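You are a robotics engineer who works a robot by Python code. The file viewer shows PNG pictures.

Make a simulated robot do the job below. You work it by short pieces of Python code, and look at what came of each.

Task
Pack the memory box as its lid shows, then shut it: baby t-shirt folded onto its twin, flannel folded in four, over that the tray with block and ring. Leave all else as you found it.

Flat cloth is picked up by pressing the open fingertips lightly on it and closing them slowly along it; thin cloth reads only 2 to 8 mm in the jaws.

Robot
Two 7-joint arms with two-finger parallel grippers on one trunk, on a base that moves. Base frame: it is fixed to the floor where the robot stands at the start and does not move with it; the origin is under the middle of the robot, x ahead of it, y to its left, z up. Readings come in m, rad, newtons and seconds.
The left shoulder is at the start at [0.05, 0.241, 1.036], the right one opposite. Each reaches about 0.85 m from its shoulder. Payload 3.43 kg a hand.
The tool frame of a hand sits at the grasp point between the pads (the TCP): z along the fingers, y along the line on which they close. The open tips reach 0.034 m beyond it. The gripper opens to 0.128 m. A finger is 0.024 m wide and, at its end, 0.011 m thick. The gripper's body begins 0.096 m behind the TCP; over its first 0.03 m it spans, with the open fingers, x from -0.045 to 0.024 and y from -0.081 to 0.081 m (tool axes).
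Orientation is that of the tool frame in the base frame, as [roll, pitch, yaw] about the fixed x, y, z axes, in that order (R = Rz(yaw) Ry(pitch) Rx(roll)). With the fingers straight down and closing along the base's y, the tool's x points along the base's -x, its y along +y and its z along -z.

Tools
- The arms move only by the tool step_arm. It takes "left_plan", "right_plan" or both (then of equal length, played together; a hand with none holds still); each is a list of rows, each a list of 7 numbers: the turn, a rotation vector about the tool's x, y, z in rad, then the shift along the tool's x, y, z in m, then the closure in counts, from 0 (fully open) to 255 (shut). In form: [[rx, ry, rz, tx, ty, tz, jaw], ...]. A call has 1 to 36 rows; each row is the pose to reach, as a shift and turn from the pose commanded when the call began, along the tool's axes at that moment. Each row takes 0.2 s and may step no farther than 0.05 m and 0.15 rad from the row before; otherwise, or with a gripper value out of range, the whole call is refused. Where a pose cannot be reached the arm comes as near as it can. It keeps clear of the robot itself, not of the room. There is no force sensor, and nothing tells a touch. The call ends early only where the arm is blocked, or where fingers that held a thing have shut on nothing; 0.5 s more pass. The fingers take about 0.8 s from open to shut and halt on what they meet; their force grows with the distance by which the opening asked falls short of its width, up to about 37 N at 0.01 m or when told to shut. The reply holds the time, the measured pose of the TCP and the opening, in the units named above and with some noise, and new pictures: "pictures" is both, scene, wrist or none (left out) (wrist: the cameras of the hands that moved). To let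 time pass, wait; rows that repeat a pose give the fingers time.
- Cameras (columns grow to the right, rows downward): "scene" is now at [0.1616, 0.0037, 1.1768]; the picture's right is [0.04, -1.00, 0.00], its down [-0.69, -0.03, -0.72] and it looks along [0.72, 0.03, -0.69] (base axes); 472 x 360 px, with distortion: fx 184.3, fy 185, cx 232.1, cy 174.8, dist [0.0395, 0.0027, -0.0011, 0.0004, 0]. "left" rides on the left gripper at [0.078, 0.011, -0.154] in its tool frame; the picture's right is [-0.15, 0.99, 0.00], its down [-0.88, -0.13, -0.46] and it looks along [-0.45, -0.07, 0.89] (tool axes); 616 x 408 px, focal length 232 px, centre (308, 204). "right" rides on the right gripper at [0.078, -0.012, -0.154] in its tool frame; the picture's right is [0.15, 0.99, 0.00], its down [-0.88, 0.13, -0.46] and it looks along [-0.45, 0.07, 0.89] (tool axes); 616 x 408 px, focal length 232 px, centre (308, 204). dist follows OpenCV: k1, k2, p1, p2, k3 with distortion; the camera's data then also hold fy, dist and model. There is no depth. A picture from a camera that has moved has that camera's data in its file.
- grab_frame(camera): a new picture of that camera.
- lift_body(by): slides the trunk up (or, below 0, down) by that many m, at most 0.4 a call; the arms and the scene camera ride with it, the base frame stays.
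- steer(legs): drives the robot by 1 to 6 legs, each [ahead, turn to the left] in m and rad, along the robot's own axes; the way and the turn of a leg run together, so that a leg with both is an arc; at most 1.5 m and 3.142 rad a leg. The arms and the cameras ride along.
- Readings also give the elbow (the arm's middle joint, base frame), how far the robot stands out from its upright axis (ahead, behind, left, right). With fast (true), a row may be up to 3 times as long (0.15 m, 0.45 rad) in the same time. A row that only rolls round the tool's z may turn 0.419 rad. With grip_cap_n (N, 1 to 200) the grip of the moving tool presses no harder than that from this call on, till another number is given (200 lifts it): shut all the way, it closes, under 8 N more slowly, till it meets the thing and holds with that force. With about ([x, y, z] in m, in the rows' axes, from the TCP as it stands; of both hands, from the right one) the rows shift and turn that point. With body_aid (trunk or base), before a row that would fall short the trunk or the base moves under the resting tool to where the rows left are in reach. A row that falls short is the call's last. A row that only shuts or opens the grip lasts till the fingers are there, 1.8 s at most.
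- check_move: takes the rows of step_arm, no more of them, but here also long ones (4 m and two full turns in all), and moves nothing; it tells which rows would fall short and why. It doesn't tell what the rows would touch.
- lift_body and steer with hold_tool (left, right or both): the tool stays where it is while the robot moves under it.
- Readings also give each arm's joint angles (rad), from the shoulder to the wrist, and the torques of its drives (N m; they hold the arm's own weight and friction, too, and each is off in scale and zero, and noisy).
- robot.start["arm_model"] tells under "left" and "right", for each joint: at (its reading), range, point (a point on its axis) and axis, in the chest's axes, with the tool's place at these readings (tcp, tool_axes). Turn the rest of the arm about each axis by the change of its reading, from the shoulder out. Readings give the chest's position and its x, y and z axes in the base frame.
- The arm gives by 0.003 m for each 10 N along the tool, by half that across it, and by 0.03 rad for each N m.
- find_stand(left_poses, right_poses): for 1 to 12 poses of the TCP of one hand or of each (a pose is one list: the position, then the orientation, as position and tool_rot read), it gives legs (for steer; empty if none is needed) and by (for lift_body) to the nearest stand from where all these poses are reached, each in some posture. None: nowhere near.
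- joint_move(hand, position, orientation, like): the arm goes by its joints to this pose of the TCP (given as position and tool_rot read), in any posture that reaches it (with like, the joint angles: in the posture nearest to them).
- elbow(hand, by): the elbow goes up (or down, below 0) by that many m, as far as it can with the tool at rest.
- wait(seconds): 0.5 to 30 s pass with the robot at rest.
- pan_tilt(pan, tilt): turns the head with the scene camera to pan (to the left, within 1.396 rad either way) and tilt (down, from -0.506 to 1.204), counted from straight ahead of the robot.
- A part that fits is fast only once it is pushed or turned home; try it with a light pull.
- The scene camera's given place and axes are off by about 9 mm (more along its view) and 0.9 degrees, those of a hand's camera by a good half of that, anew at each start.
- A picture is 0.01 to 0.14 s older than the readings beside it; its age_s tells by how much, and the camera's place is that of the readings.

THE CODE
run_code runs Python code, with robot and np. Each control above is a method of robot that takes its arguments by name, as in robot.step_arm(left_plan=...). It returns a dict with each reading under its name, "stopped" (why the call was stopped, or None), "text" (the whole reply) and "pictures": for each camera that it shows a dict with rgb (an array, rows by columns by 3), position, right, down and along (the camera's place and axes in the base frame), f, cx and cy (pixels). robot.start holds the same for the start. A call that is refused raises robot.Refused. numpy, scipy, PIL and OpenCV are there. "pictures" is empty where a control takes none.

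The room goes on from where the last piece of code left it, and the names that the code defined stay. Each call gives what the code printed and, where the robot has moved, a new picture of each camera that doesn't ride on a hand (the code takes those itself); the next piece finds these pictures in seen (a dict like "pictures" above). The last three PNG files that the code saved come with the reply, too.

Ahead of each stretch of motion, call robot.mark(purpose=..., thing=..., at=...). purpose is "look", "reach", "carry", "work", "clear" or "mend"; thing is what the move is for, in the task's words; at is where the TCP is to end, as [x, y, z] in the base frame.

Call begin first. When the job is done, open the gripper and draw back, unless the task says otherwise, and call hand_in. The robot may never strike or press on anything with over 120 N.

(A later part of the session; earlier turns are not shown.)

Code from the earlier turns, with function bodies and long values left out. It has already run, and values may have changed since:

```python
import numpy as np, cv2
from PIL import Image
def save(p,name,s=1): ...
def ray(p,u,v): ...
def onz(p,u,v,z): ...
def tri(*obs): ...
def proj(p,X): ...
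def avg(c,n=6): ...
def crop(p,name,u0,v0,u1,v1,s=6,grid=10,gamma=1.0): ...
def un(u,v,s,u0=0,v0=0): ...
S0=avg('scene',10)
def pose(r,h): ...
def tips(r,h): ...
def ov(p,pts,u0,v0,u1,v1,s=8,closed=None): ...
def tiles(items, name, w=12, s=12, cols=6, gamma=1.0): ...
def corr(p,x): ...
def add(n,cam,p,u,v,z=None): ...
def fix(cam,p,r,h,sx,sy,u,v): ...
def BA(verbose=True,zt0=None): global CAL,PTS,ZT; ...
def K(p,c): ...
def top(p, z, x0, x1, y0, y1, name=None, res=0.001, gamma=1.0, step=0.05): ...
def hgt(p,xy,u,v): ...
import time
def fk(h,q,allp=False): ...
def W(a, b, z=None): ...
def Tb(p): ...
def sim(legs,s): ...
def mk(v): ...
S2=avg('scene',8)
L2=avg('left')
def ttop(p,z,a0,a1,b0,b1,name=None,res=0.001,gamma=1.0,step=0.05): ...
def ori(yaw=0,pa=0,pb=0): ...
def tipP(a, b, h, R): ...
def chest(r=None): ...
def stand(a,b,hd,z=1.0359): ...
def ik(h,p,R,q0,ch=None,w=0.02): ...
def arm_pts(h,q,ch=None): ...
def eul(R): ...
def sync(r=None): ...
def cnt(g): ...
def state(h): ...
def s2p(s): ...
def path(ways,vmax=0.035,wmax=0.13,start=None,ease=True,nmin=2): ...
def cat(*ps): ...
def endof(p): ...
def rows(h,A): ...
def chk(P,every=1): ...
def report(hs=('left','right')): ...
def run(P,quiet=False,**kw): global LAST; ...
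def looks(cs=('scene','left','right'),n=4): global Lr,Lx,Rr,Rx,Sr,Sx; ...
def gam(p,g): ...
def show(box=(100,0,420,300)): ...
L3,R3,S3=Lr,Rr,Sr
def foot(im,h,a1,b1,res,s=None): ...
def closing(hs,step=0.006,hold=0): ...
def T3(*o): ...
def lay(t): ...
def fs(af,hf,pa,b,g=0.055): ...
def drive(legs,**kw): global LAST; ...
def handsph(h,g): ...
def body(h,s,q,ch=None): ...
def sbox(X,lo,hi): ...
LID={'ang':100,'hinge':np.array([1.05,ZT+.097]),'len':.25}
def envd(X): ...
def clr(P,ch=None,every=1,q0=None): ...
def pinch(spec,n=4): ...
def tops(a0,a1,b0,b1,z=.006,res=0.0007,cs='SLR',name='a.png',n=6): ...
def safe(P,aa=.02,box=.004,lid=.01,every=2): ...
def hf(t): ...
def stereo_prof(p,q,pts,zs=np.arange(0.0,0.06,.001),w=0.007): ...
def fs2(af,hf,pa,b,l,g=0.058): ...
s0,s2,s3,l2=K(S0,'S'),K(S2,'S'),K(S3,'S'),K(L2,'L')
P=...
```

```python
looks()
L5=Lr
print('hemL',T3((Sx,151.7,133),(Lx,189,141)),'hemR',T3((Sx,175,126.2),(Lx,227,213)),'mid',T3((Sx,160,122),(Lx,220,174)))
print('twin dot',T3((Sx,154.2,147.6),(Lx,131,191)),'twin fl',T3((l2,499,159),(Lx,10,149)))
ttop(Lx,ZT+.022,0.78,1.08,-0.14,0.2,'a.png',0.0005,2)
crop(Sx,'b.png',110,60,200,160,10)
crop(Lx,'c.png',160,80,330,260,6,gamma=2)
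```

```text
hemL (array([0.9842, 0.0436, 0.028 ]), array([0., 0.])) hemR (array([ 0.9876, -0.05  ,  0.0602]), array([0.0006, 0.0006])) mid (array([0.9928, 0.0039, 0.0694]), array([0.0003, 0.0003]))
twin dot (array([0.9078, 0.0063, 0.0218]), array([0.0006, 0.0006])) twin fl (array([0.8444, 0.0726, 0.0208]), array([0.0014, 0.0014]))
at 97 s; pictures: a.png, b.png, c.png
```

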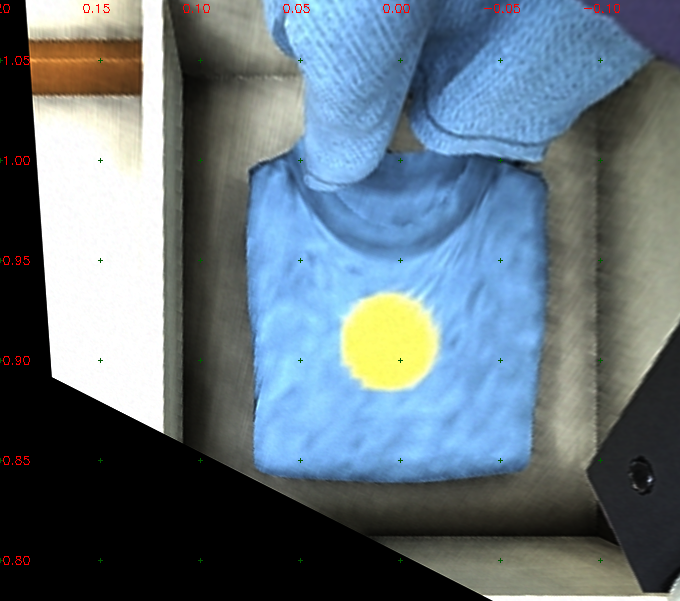

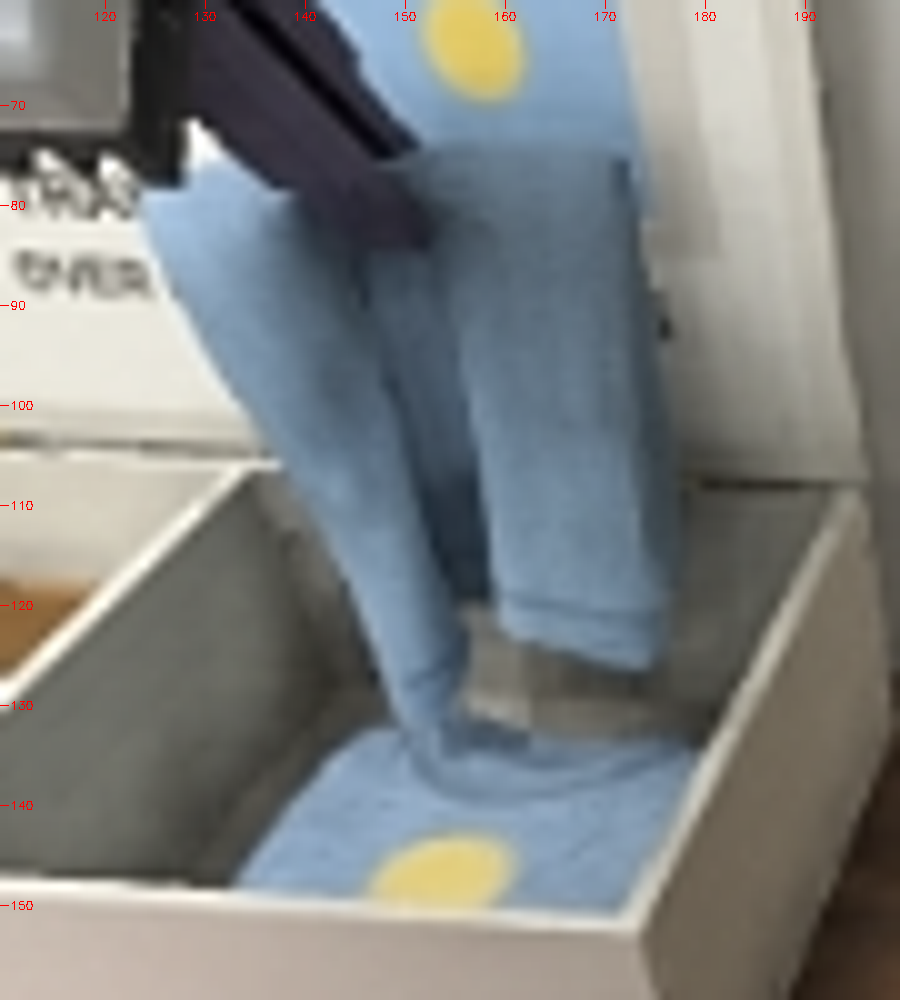

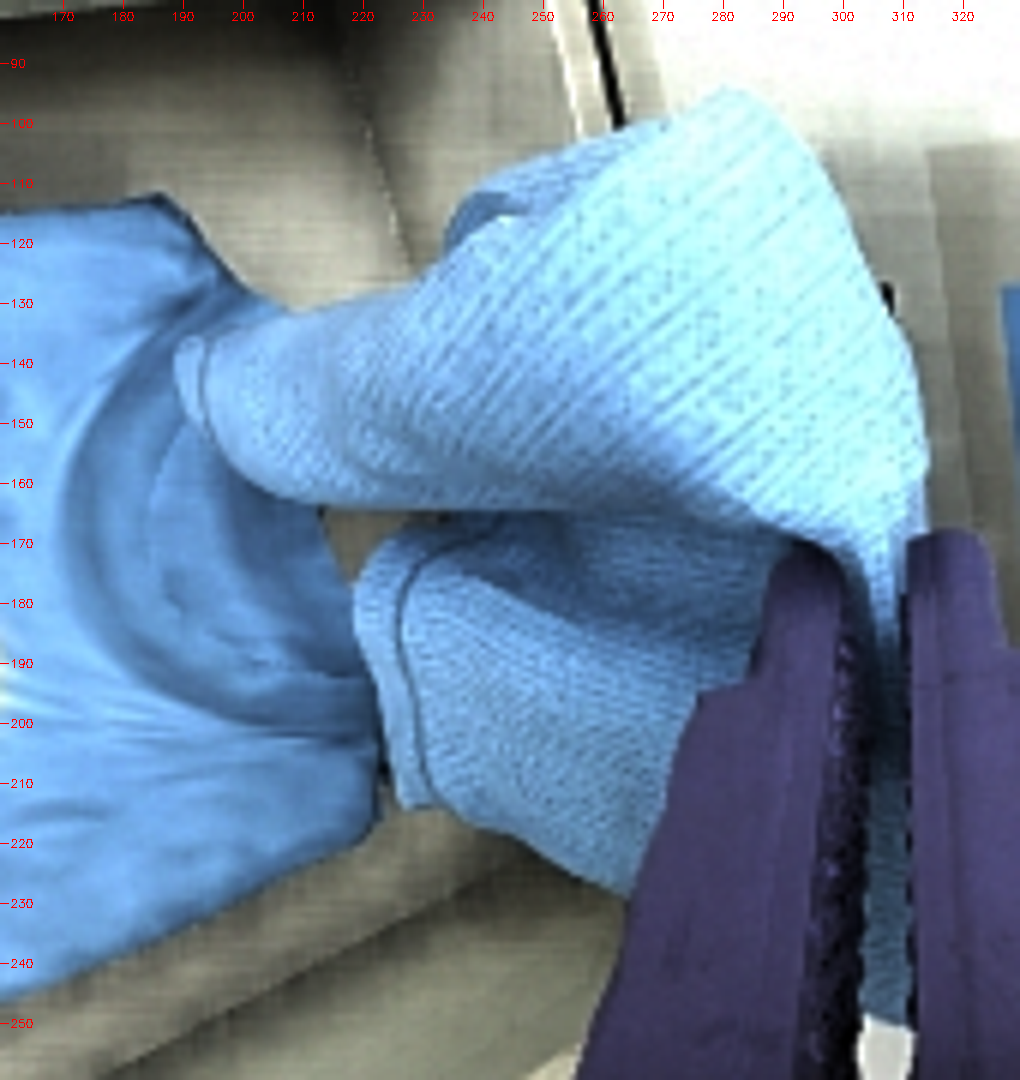

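```python
b=0.006
P=path({'left':[(1.012,b,0.191,-90,44,0),(0.978,b,0.184,-90,40,0),(0.93,b,0.161,-90,33,0),(0.887,b,0.122,-90,24,0),(0.857,b,0.08,-90,13,0),(0.846,b,0.05,-90,8,0)]},vmax=.018,wmax=.08)
if safe(P): run(P)
show((60,0,300,220))
```

```text
min arm-arm 0.408@0 box 0.015@14 lid 0.045@0 wall 0.080@0 ikerr 0.0001@0
every row is in reach
t 100.2 rows 15 wall 99.9 chest z 1.0367 []
left tip [0.8455 0.0065 0.0501] err [-0.0004  0.0003  0.0001] rot 0.004 gap 0.0069 q [1.873, 0.853, -1.847, 1.426, 1.696, -1.44, -1.025] tq [12.2, -2.29, 6.02, -0.99] elb [0.5409 0.1426 1.096 ]
at 100 s; pictures: scene, a.png, b.png, c.png
```

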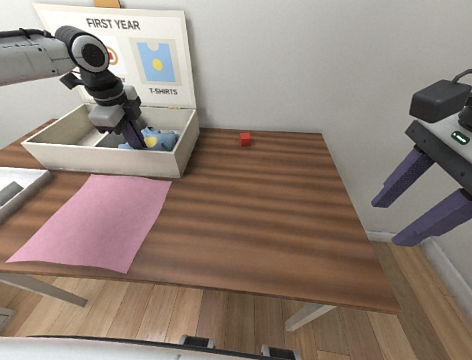

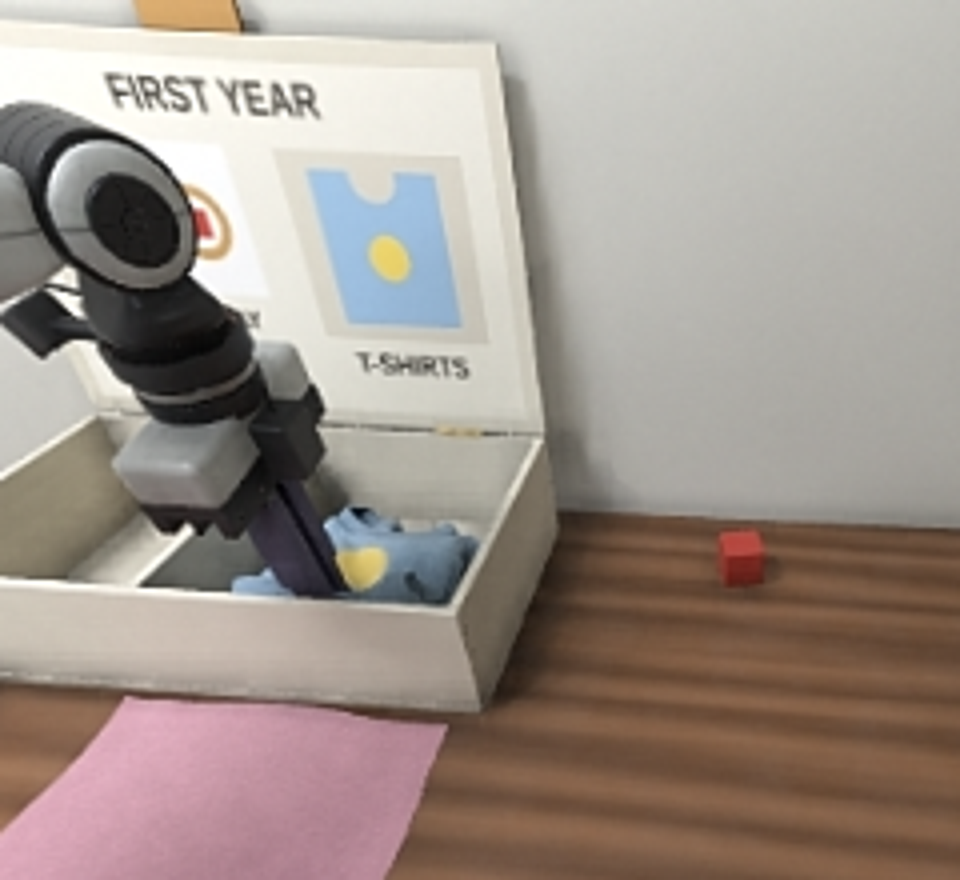

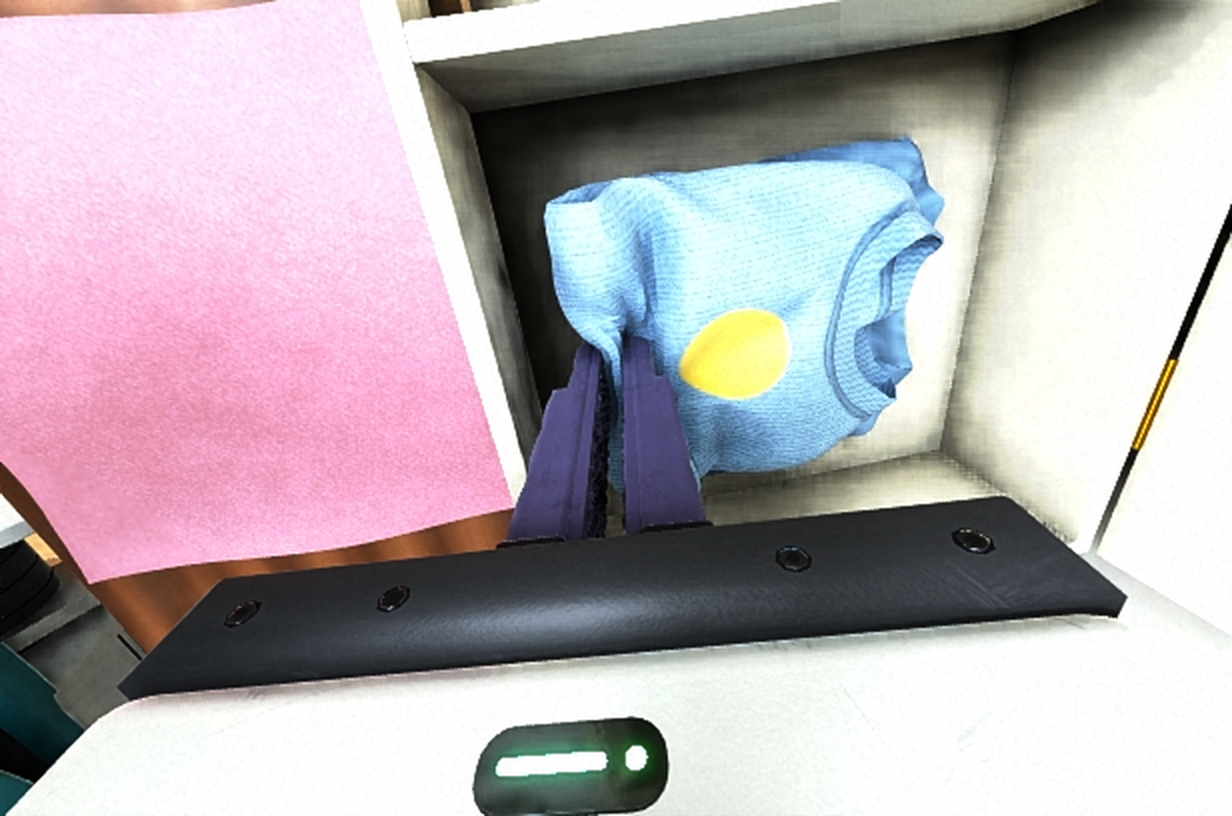

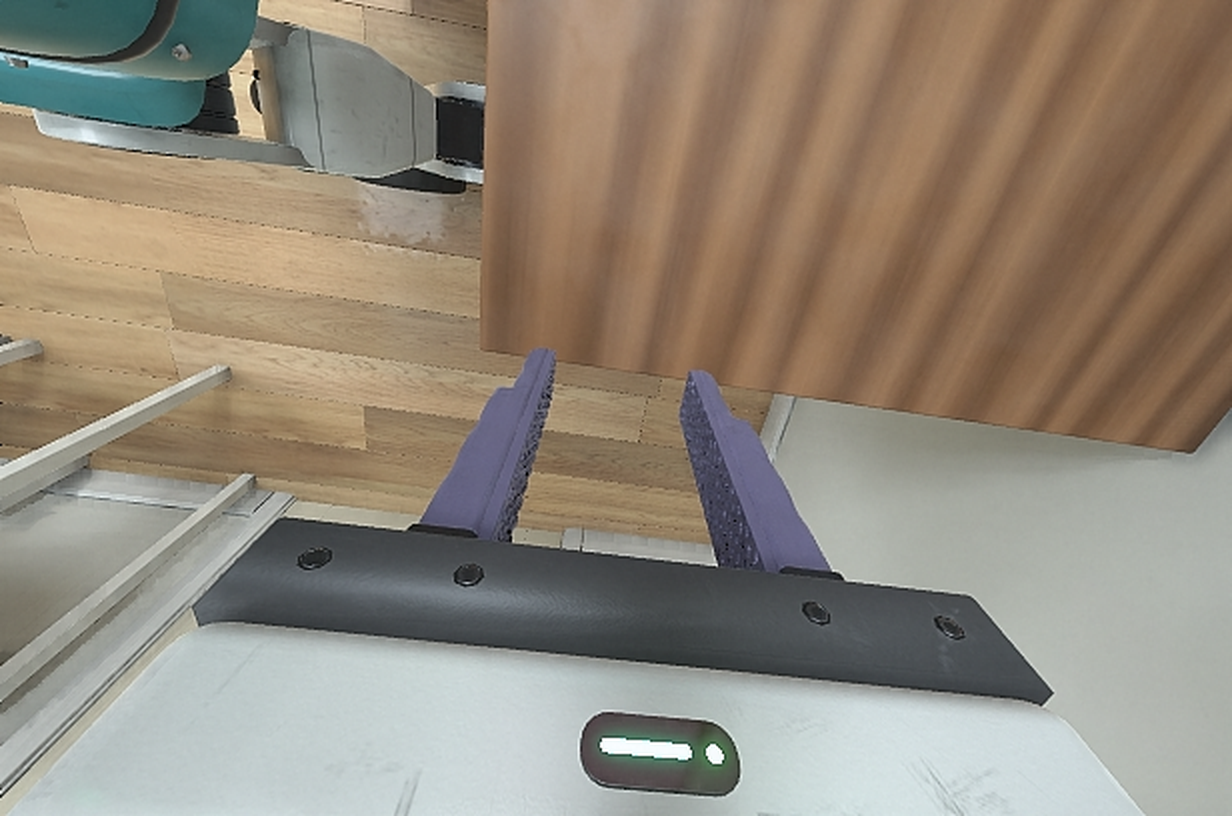

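```python
robot.mark(purpose="clear",thing="folded baby t-shirt",at=list(W(0.86,0.006,ZT+.2)))
P={'left':np.array([[0.849,b,0.045,-90,10,0,0],[0.853,b,0.041,-90,12,0,0],[0.854,b,0.041,-90,10,0,0.018],[0.855,b,0.042,-90,7,0,0.03],[0.856,b,0.043,-90,4,0,0.04]])}
if safe(P,every=1): run(P)
time.sleep(.4)
show((60,0,300,220))
```

```text
min arm-arm 0.408@4 box 0.008@4 lid 0.134@4 wall 0.171@4 ikerr 0.0000@4
every row is in reach
t 101.8 rows 5 wall 58.6 chest z 1.0366 []
left tip [0.8548 0.0065 0.0432] err [-0.0011  0.0005  0.0002] rot 0.002 gap 0.04 q [1.833, 0.773, -1.834, 1.272, 1.74, -1.491, -1.101] tq [13.01, -1.61, 6.07, -1.46] elb [0.5599 0.1245 1.093 ]
at 102 s; pictures: scene, a.png, b.png, c.png
```

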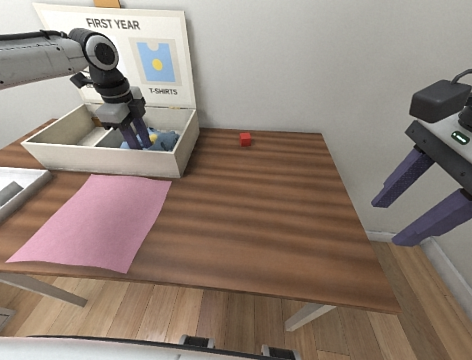

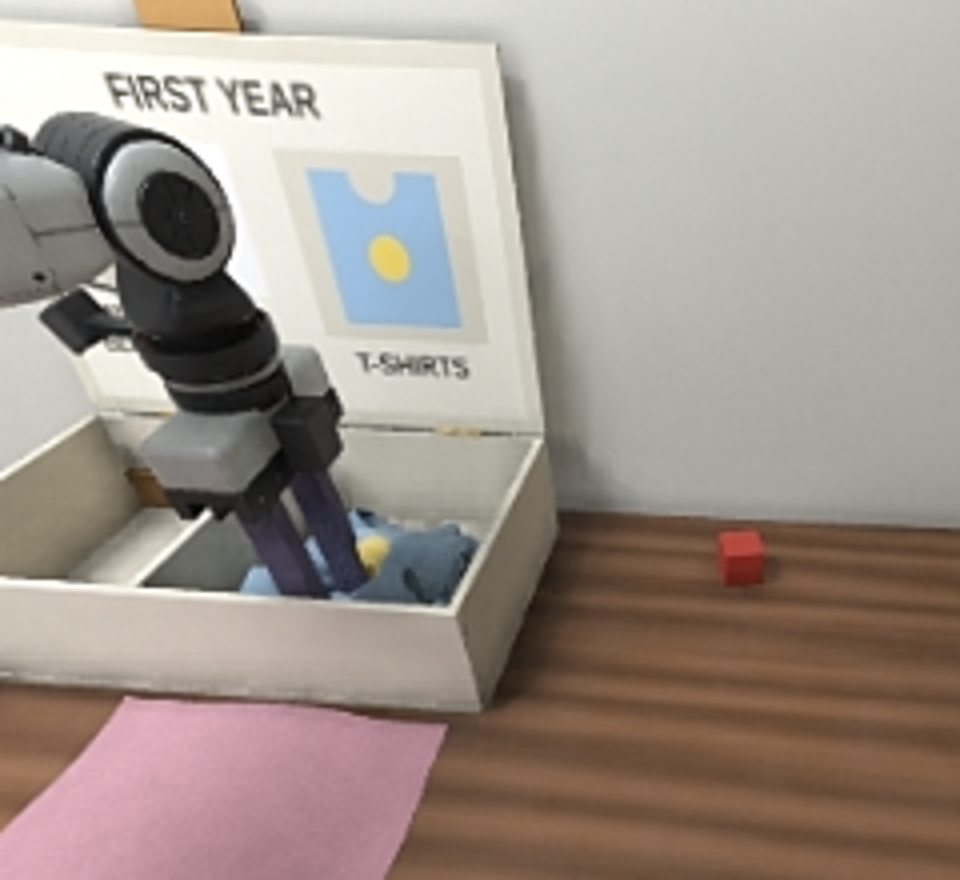

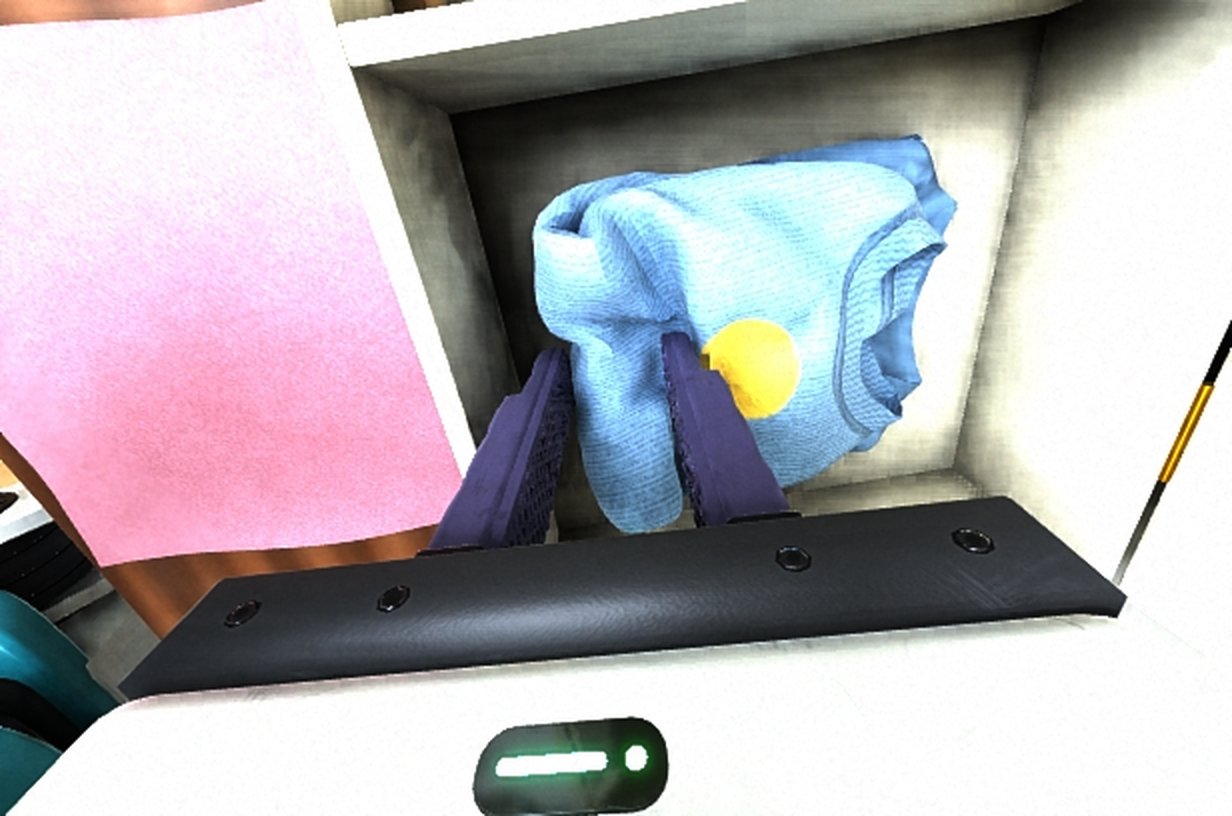

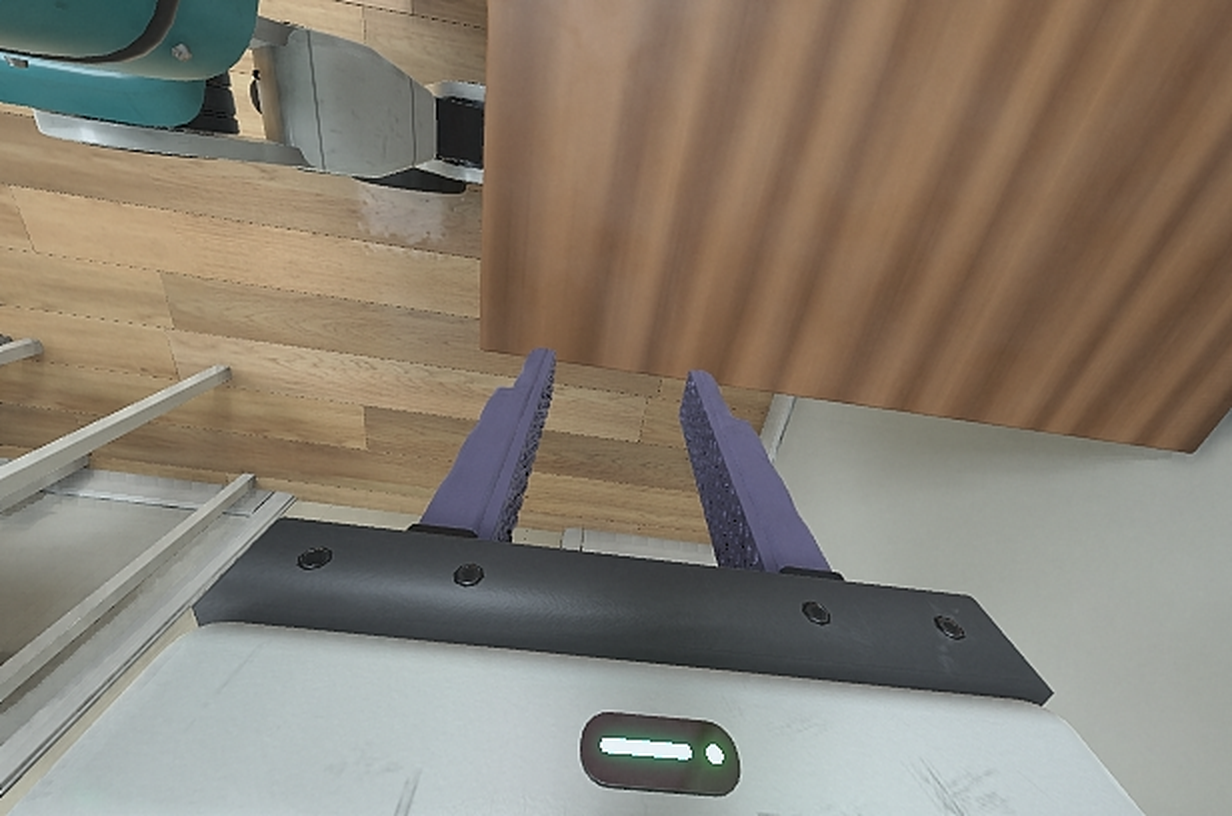

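```python
looks(n=8)
im=ttop(Lx,ZT+.045,0.78,1.06,-0.12,0.13,None,0.0004,2);foot(im,'left',1.06,.13,.0004)
im2=ttop(Sx,ZT+.045,0.78,1.06,-0.12,0.13,None,0.0004,1)
Image.fromarray(np.hstack([im,im2])).save('a.png')
crop(Sx,'b.png',110,115,190,160,14)
crop(Lx,'c.png',250,60,490,280,5,gamma=2)
```

```text
at 102 s; pictures: a.png, b.png, c.png
```

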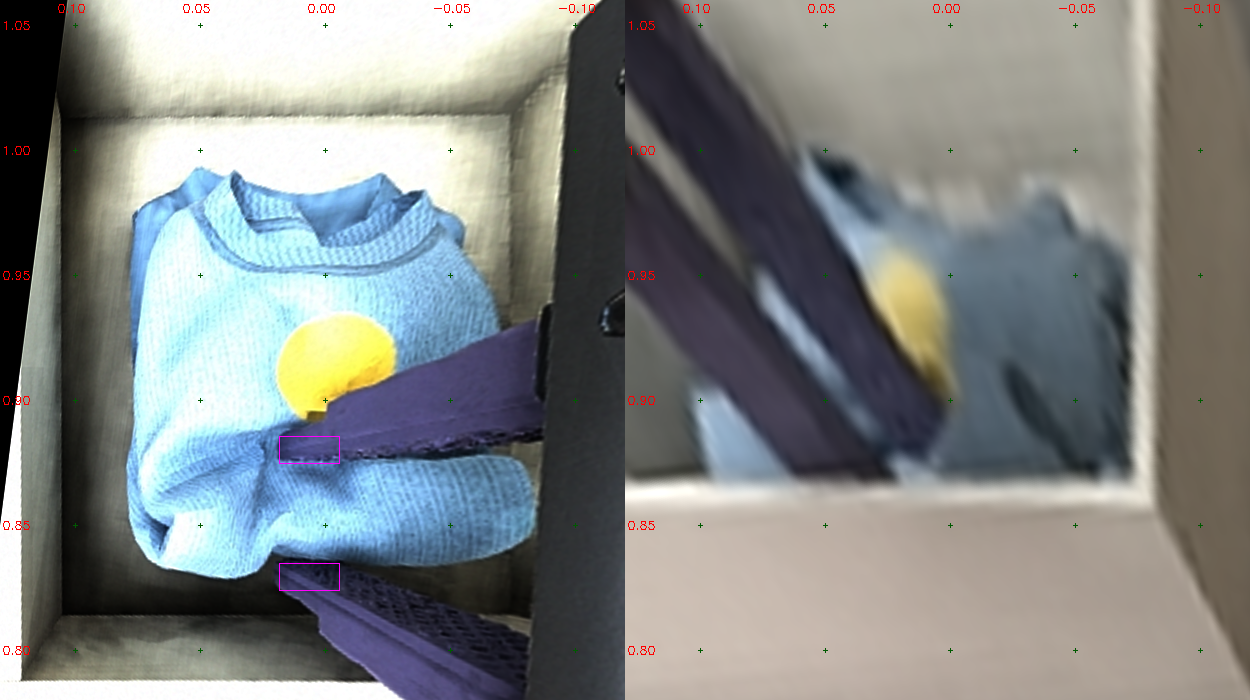

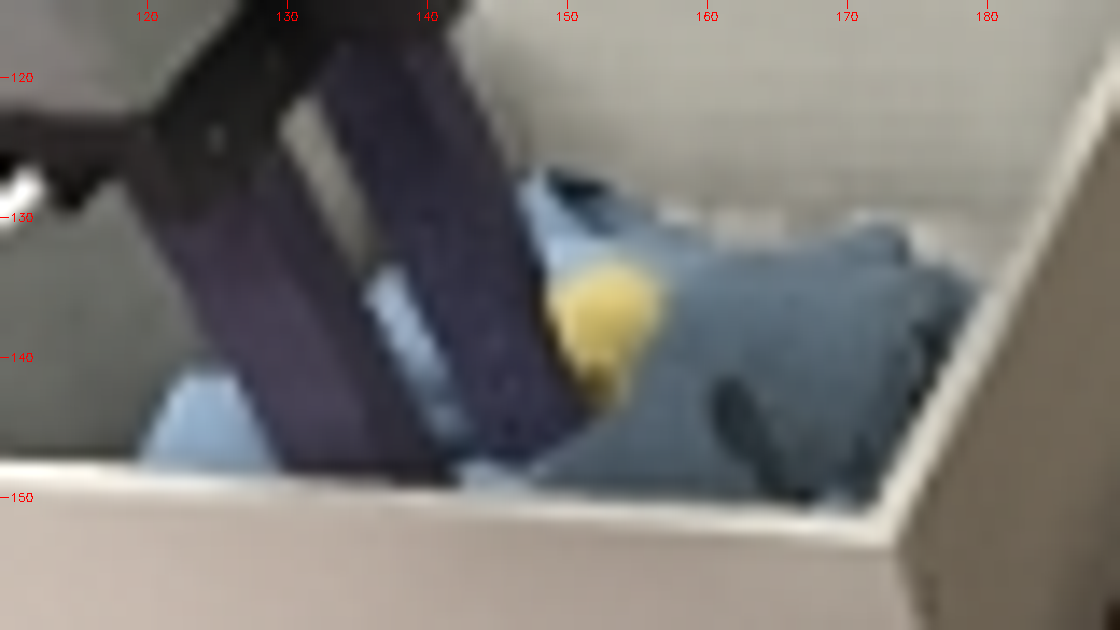

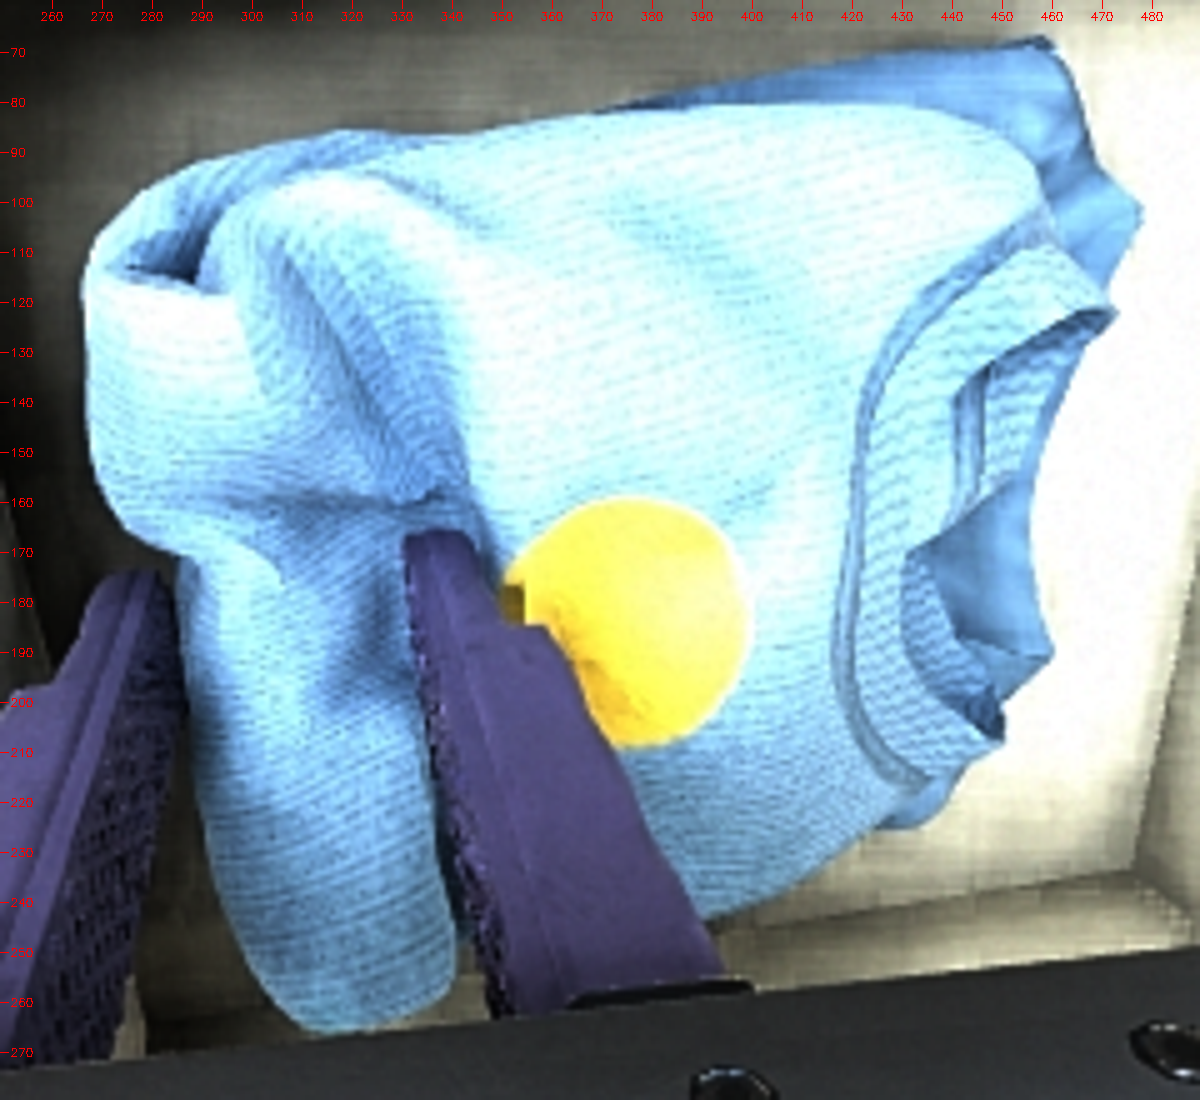

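```python
print('dot',T3((Sx,153,137.5),(Lx,375,184)))
print('collarL',T3((Sx,148.3,126.8),(Lx,472,122)),'collarR',T3((Sx,172.5,131),(Lx,450,206)))
print('foldR',T3((Sx,162,142),(Lx,335,258)),T3((Sx,162,142),(Lx,315,264)),'foldL',T3((Sx,124,141),(Lx,275,117)),T3((Sx,124,141),(Lx,297,119)))
```

```text
dot (array([0.9111, 0.0014, 0.059 ]), array([0.0026, 0.0026]))
collarL (array([0.9772, 0.0417, 0.0605]), array([0.0021, 0.0021])) collarR (array([ 0.9838, -0.0377,  0.0436]), array([0.0006, 0.0006]))
foldR (array([ 0.869 , -0.0505,  0.0766]), array([0.0006, 0.0006])) (array([ 0.8551, -0.0537,  0.082 ]), array([0.0056, 0.0056])) foldL (array([0.8479, 0.0613, 0.0837]), array([0.0079, 0.0079])) (array([0.857 , 0.0619, 0.0794]), array([0.0025, 0.0025]))
at 102 s; pictures: none, as the robot has not moved
```

```python
robot.mark(purpose="work",thing="folded baby t-shirt: smooth the fold edge",at=list(W(0.885,-0.035,ZT+.07)))
P1=path({'left':[(0.857,0.005,0.075,-90,3,0,.04),(0.875,-0.012,0.098,-90,0,0,.026),(0.897,-0.035,0.08,-90,-3,0,.013),(0.897,-0.035,0.036,-90,-4,0,.013)]},vmax=.02)
A=[[0.897-0.012*k,-0.035,0.036+0.0025*k,-90,-4,0,0.013+0.07*k] for k in np.linspace(0,1,8)]
P=cat(P1,{'left':np.array(A)})
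if safe(P): run(P)
show((60,0,300,220))
```

```text
min arm-arm 0.379@6 box 0.009@0 lid 0.071@10 wall 0.108@10 ikerr 0.0001@0
every row is in reach
t 105.7 rows 18 wall 136.3 chest z 1.0361 []
left tip [ 0.8852 -0.0351  0.0422] err [-0.0003  0.      0.0037] rot 0.015 gap 0.0828 q [1.752, 0.48, -1.791, 0.841, 1.801, -1.632, -1.23] tq [12.63, -0.32, 3.13, -0.53] elb [0.6114 0.0476 1.083 ]
at 106 s; pictures: scene, a.png, b.png, c.png
```

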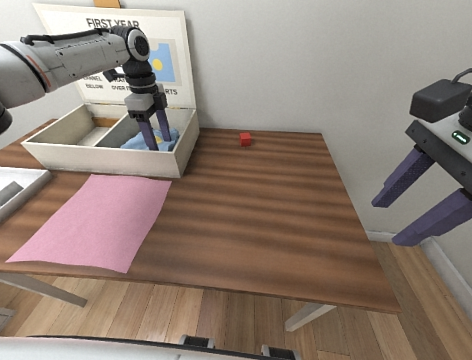

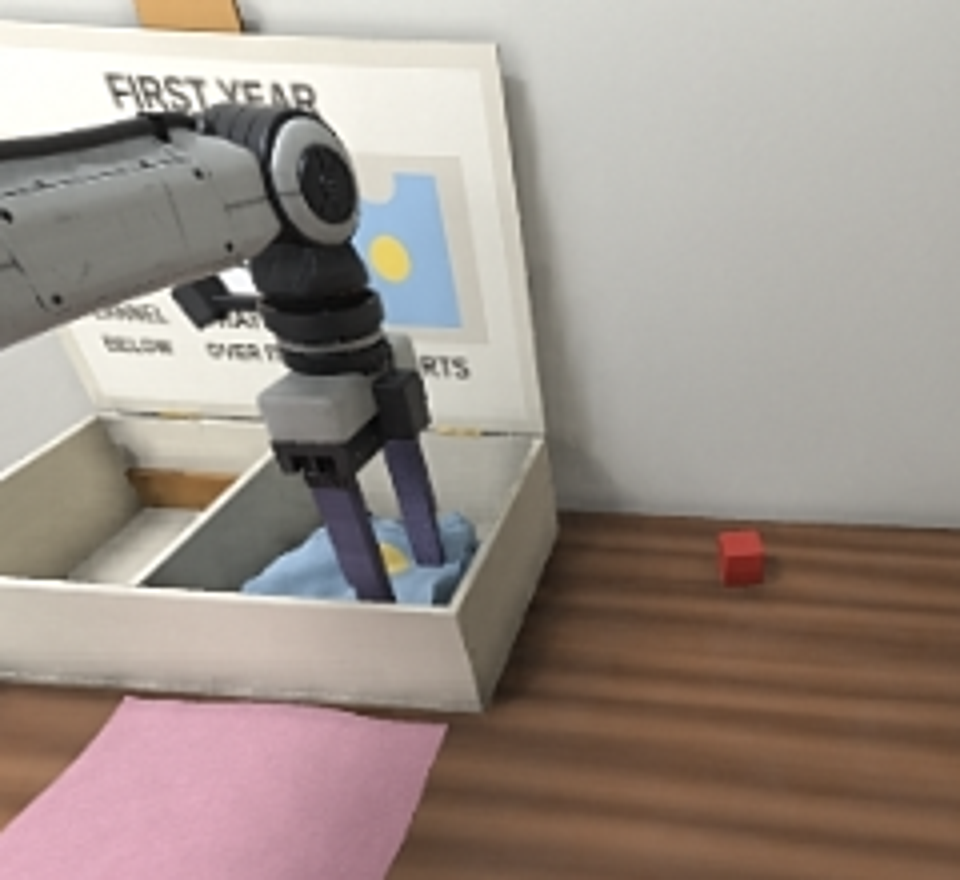

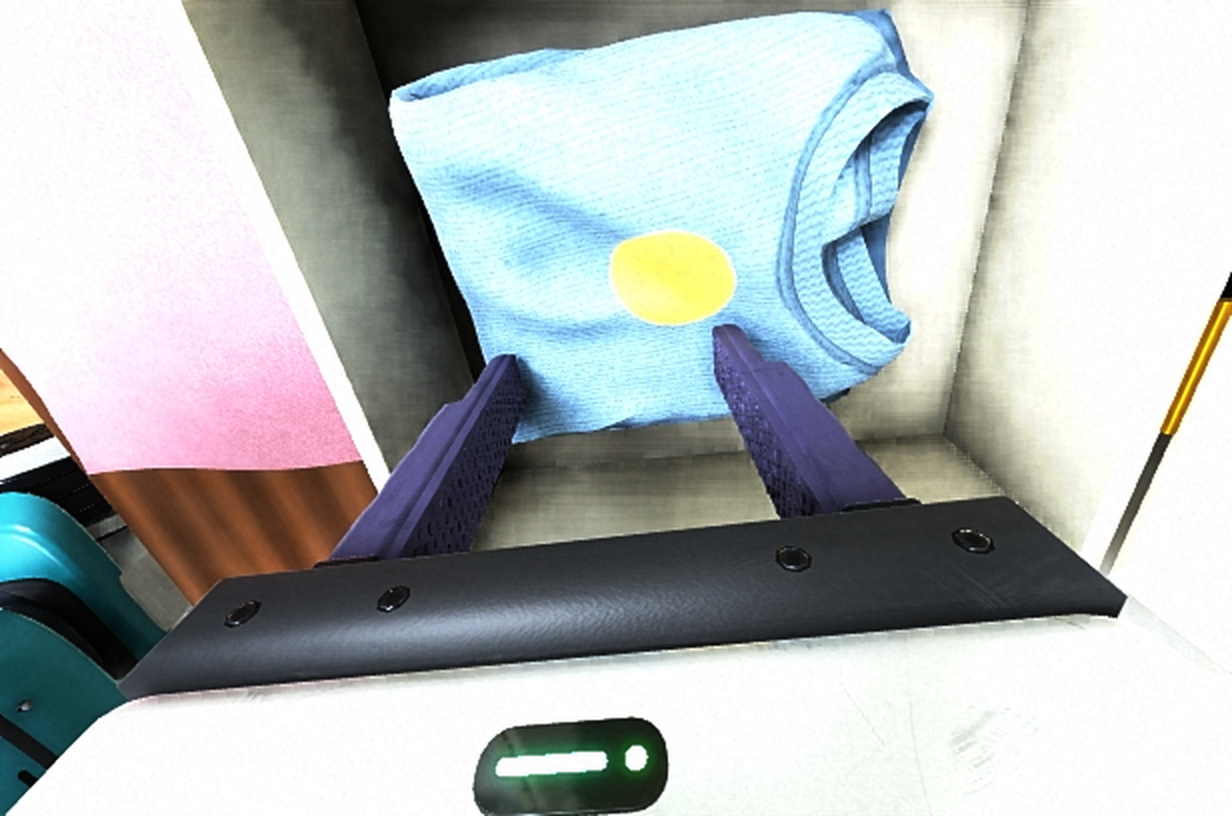

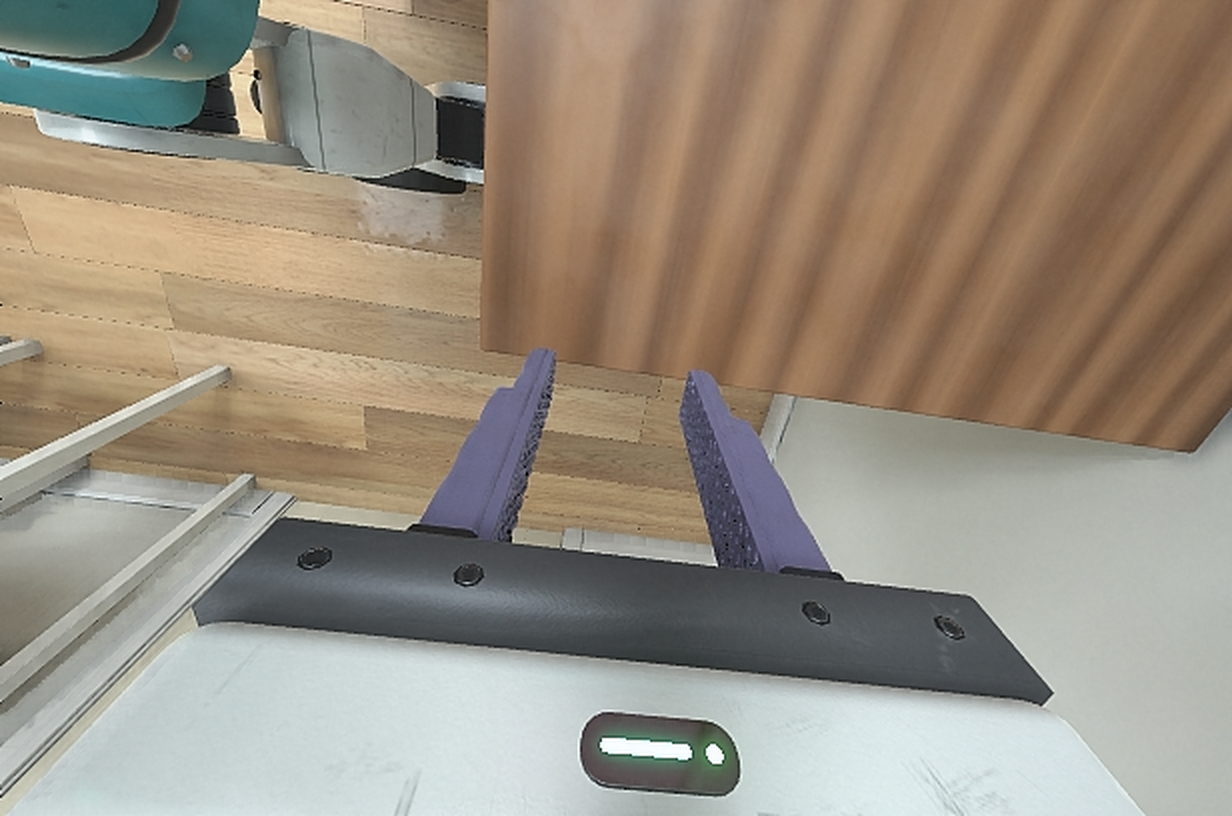

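```python
La=Lx
robot.mark(purpose="clear",thing="folded baby t-shirt",at=list(W(0.85,0.0,ZT+.19)))
P=path({'left':[(0.885,-0.035,0.08,-90,-2,0,.083),(0.878,-0.025,0.125,-90,2,0,.07),(0.86,0.0,0.15,-90,5,0,.06)]},vmax=.03)
if safe(P): run(P)
time.sleep(.3)
show((60,0,300,220));Lb=Lx
Image.fromarray(np.hstack([ttop(Lx,ZT+.045,0.78,1.06,-0.12,0.13,None,0.0004,2),ttop(Sx,ZT+.045,0.78,1.06,-0.12,0.13,None,0.0004,1)])).save('c.png')
```

```text
min arm-arm 0.387@0 box 0.022@0 lid 0.086@0 wall 0.121@0 ikerr 0.0001@2
every row is in reach
t 107.7 rows 6 wall 30.2 chest z 1.0365 []
left tip [0.8589 0.0001 0.1499] err [-0.0011  0.     -0.0001] rot 0.003 gap 0.0598 q [1.998, 0.698, -1.792, 1.147, 1.805, -1.677, -1.141] tq [13.31, -2.59, 5.4, -1.82] elb [0.5608 0.1065 1.136 ]
at 108 s; pictures: scene, a.png, b.png, c.png
```

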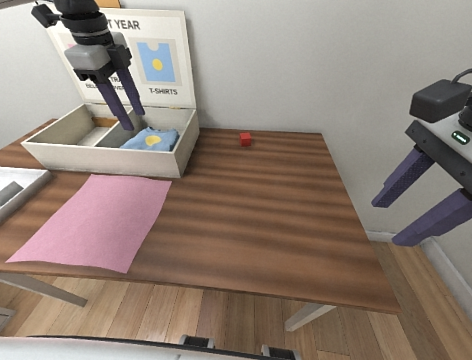

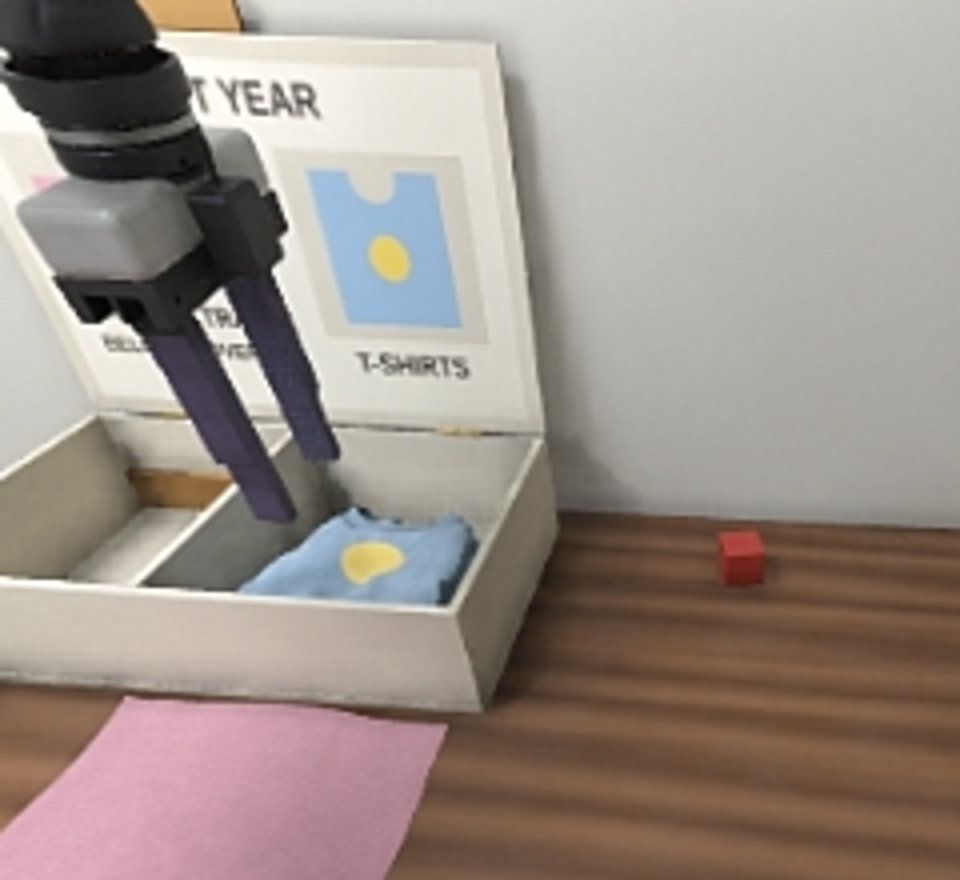

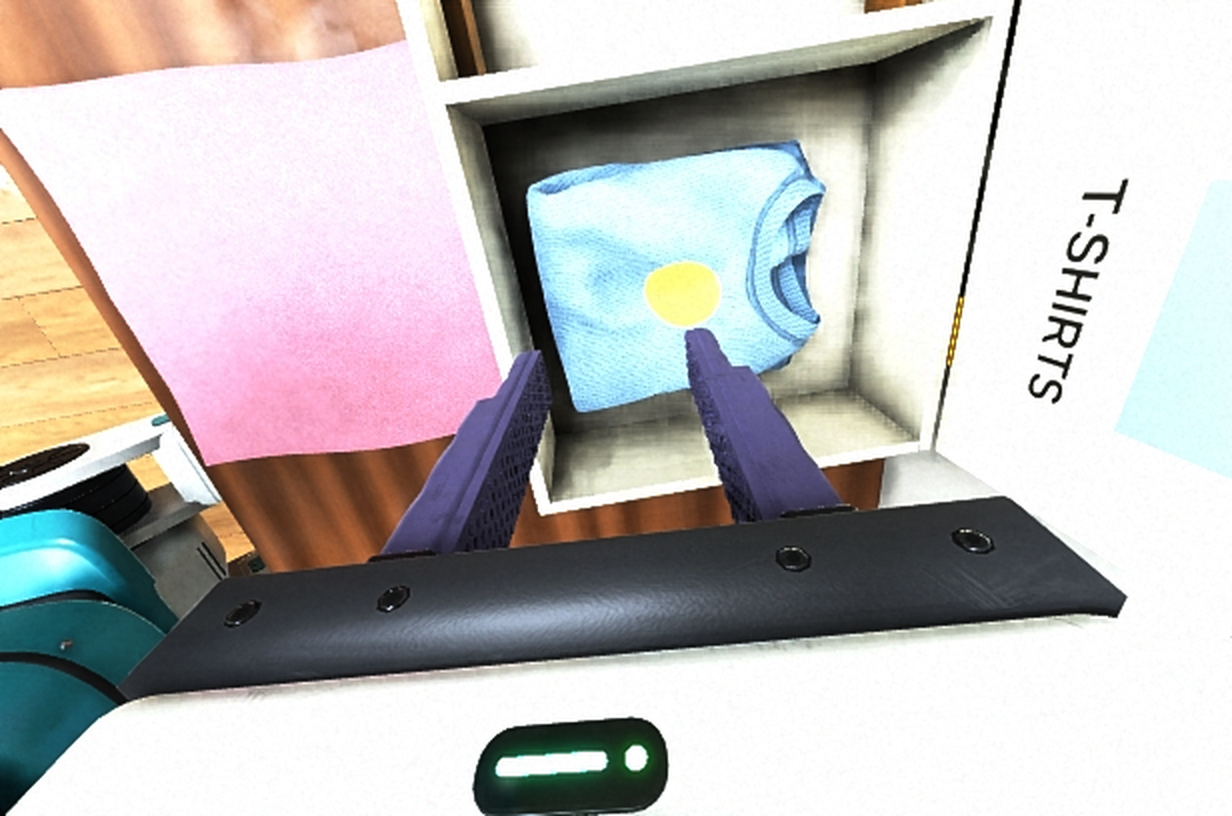

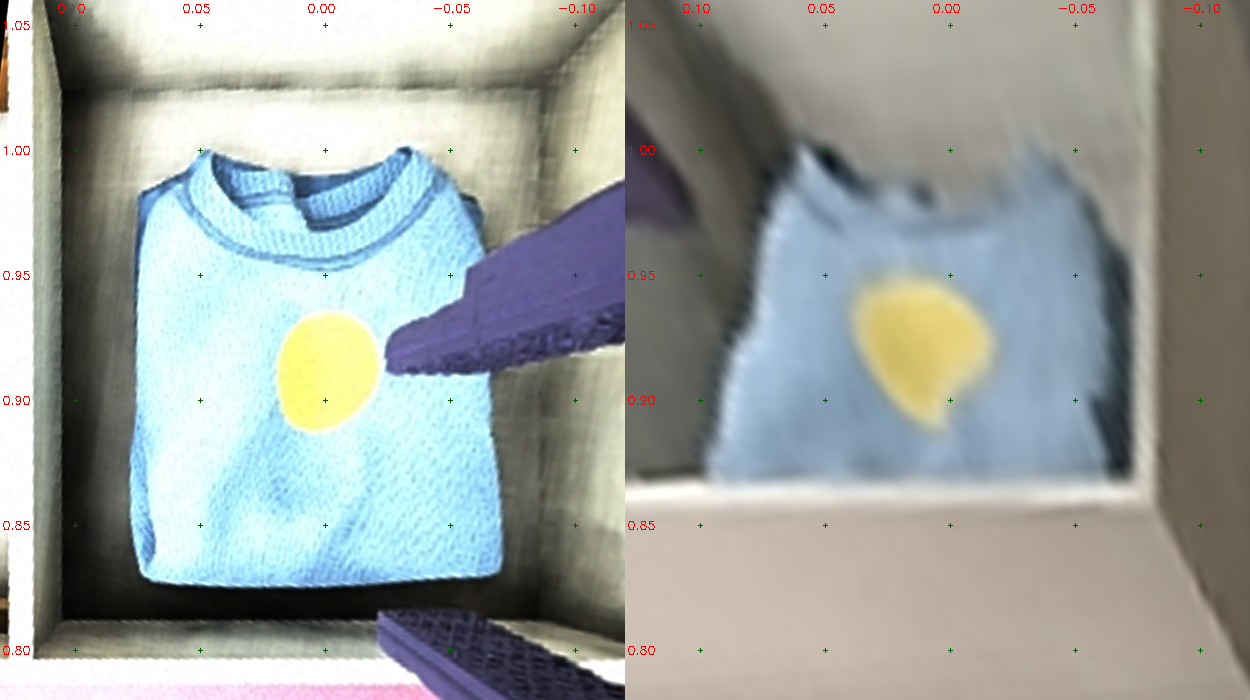

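```python
robot.mark(purpose="work",thing="folded baby t-shirt: pat the left corner down",at=list(W(0.868,0.053,ZT+.072)))
P1=path({'left':[(0.866,0.045,0.11,-90,1,0,.036),(0.868,0.054,0.07,-90,0,0,.03),(0.868,0.054,0.036,-90,0,0,.03)]},vmax=.025)
A=[[0.868+0.002*k,0.054,0.036,-90,0,0,0.03+0.02*k] for k in (0,.33,.66,1)]
P=cat(P1,{'left':np.array(A)})
if safe(P): run(P)
looks(('left',));save(gam(Lx,2),'c.png',2)
robot.mark(purpose="clear",thing="folded baby t-shirt",at=list(W(0.84,0.03,ZT+.19)))
P=path({'left':[(0.87,0.054,0.08,-90,0,0,.05),(0.862,0.05,0.125,-90,2,0,.05),(0.84,0.04,0.15,-90,3,0,.05)]},vmax=.03)
if safe(P): run(P)
time.sleep(.3);looks()
crop(Sx,'a.png',110,115,190,160,14)
Image.fromarray(np.hstack([ttop(Lx,ZT+.045,0.78,1.06,-0.12,0.13,None,0.0004,2),ttop(Sx,ZT+.045,0.78,1.06,-0.12,0.13,None,0.0004,1)])).save('b.png')
```

```text
min arm-arm 0.403@2 box 0.021@11 lid 0.108@11 wall 0.147@11 ikerr 0.0001@2
every row is in reach
t 110.5 rows 12 wall 54.1 chest z 1.0365 []
left tip [0.8682 0.0542 0.0399] err [-0.002   0.0003  0.0039] rot 0.007 gap 0.0499 q [1.794, 0.721, -1.838, 1.002, 1.777, -1.557, -1.314] tq [10.89, -2.18, 4.1, -0.93] elb [0.5723 0.1118 1.086 ]
min arm-arm 0.403@2 box 0.021@0 lid 0.110@0 wall 0.147@0 ikerr 0.0001@2
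every row is in reach
t 112.1 rows 6 wall 30.7 chest z 1.0358 []
left tip [0.8393 0.0404 0.1507] err [-0.0007  0.0003  0.0007] rot 0.004 gap 0.0506 q [2.011, 0.778, -1.794, 1.155, 1.796, -1.733, -1.208] tq [13.01, -2.74, 5.81, -1.06] elb [0.5447 0.1259 1.132 ]
at 112 s; pictures: scene, c.png, a.png, b.png
```

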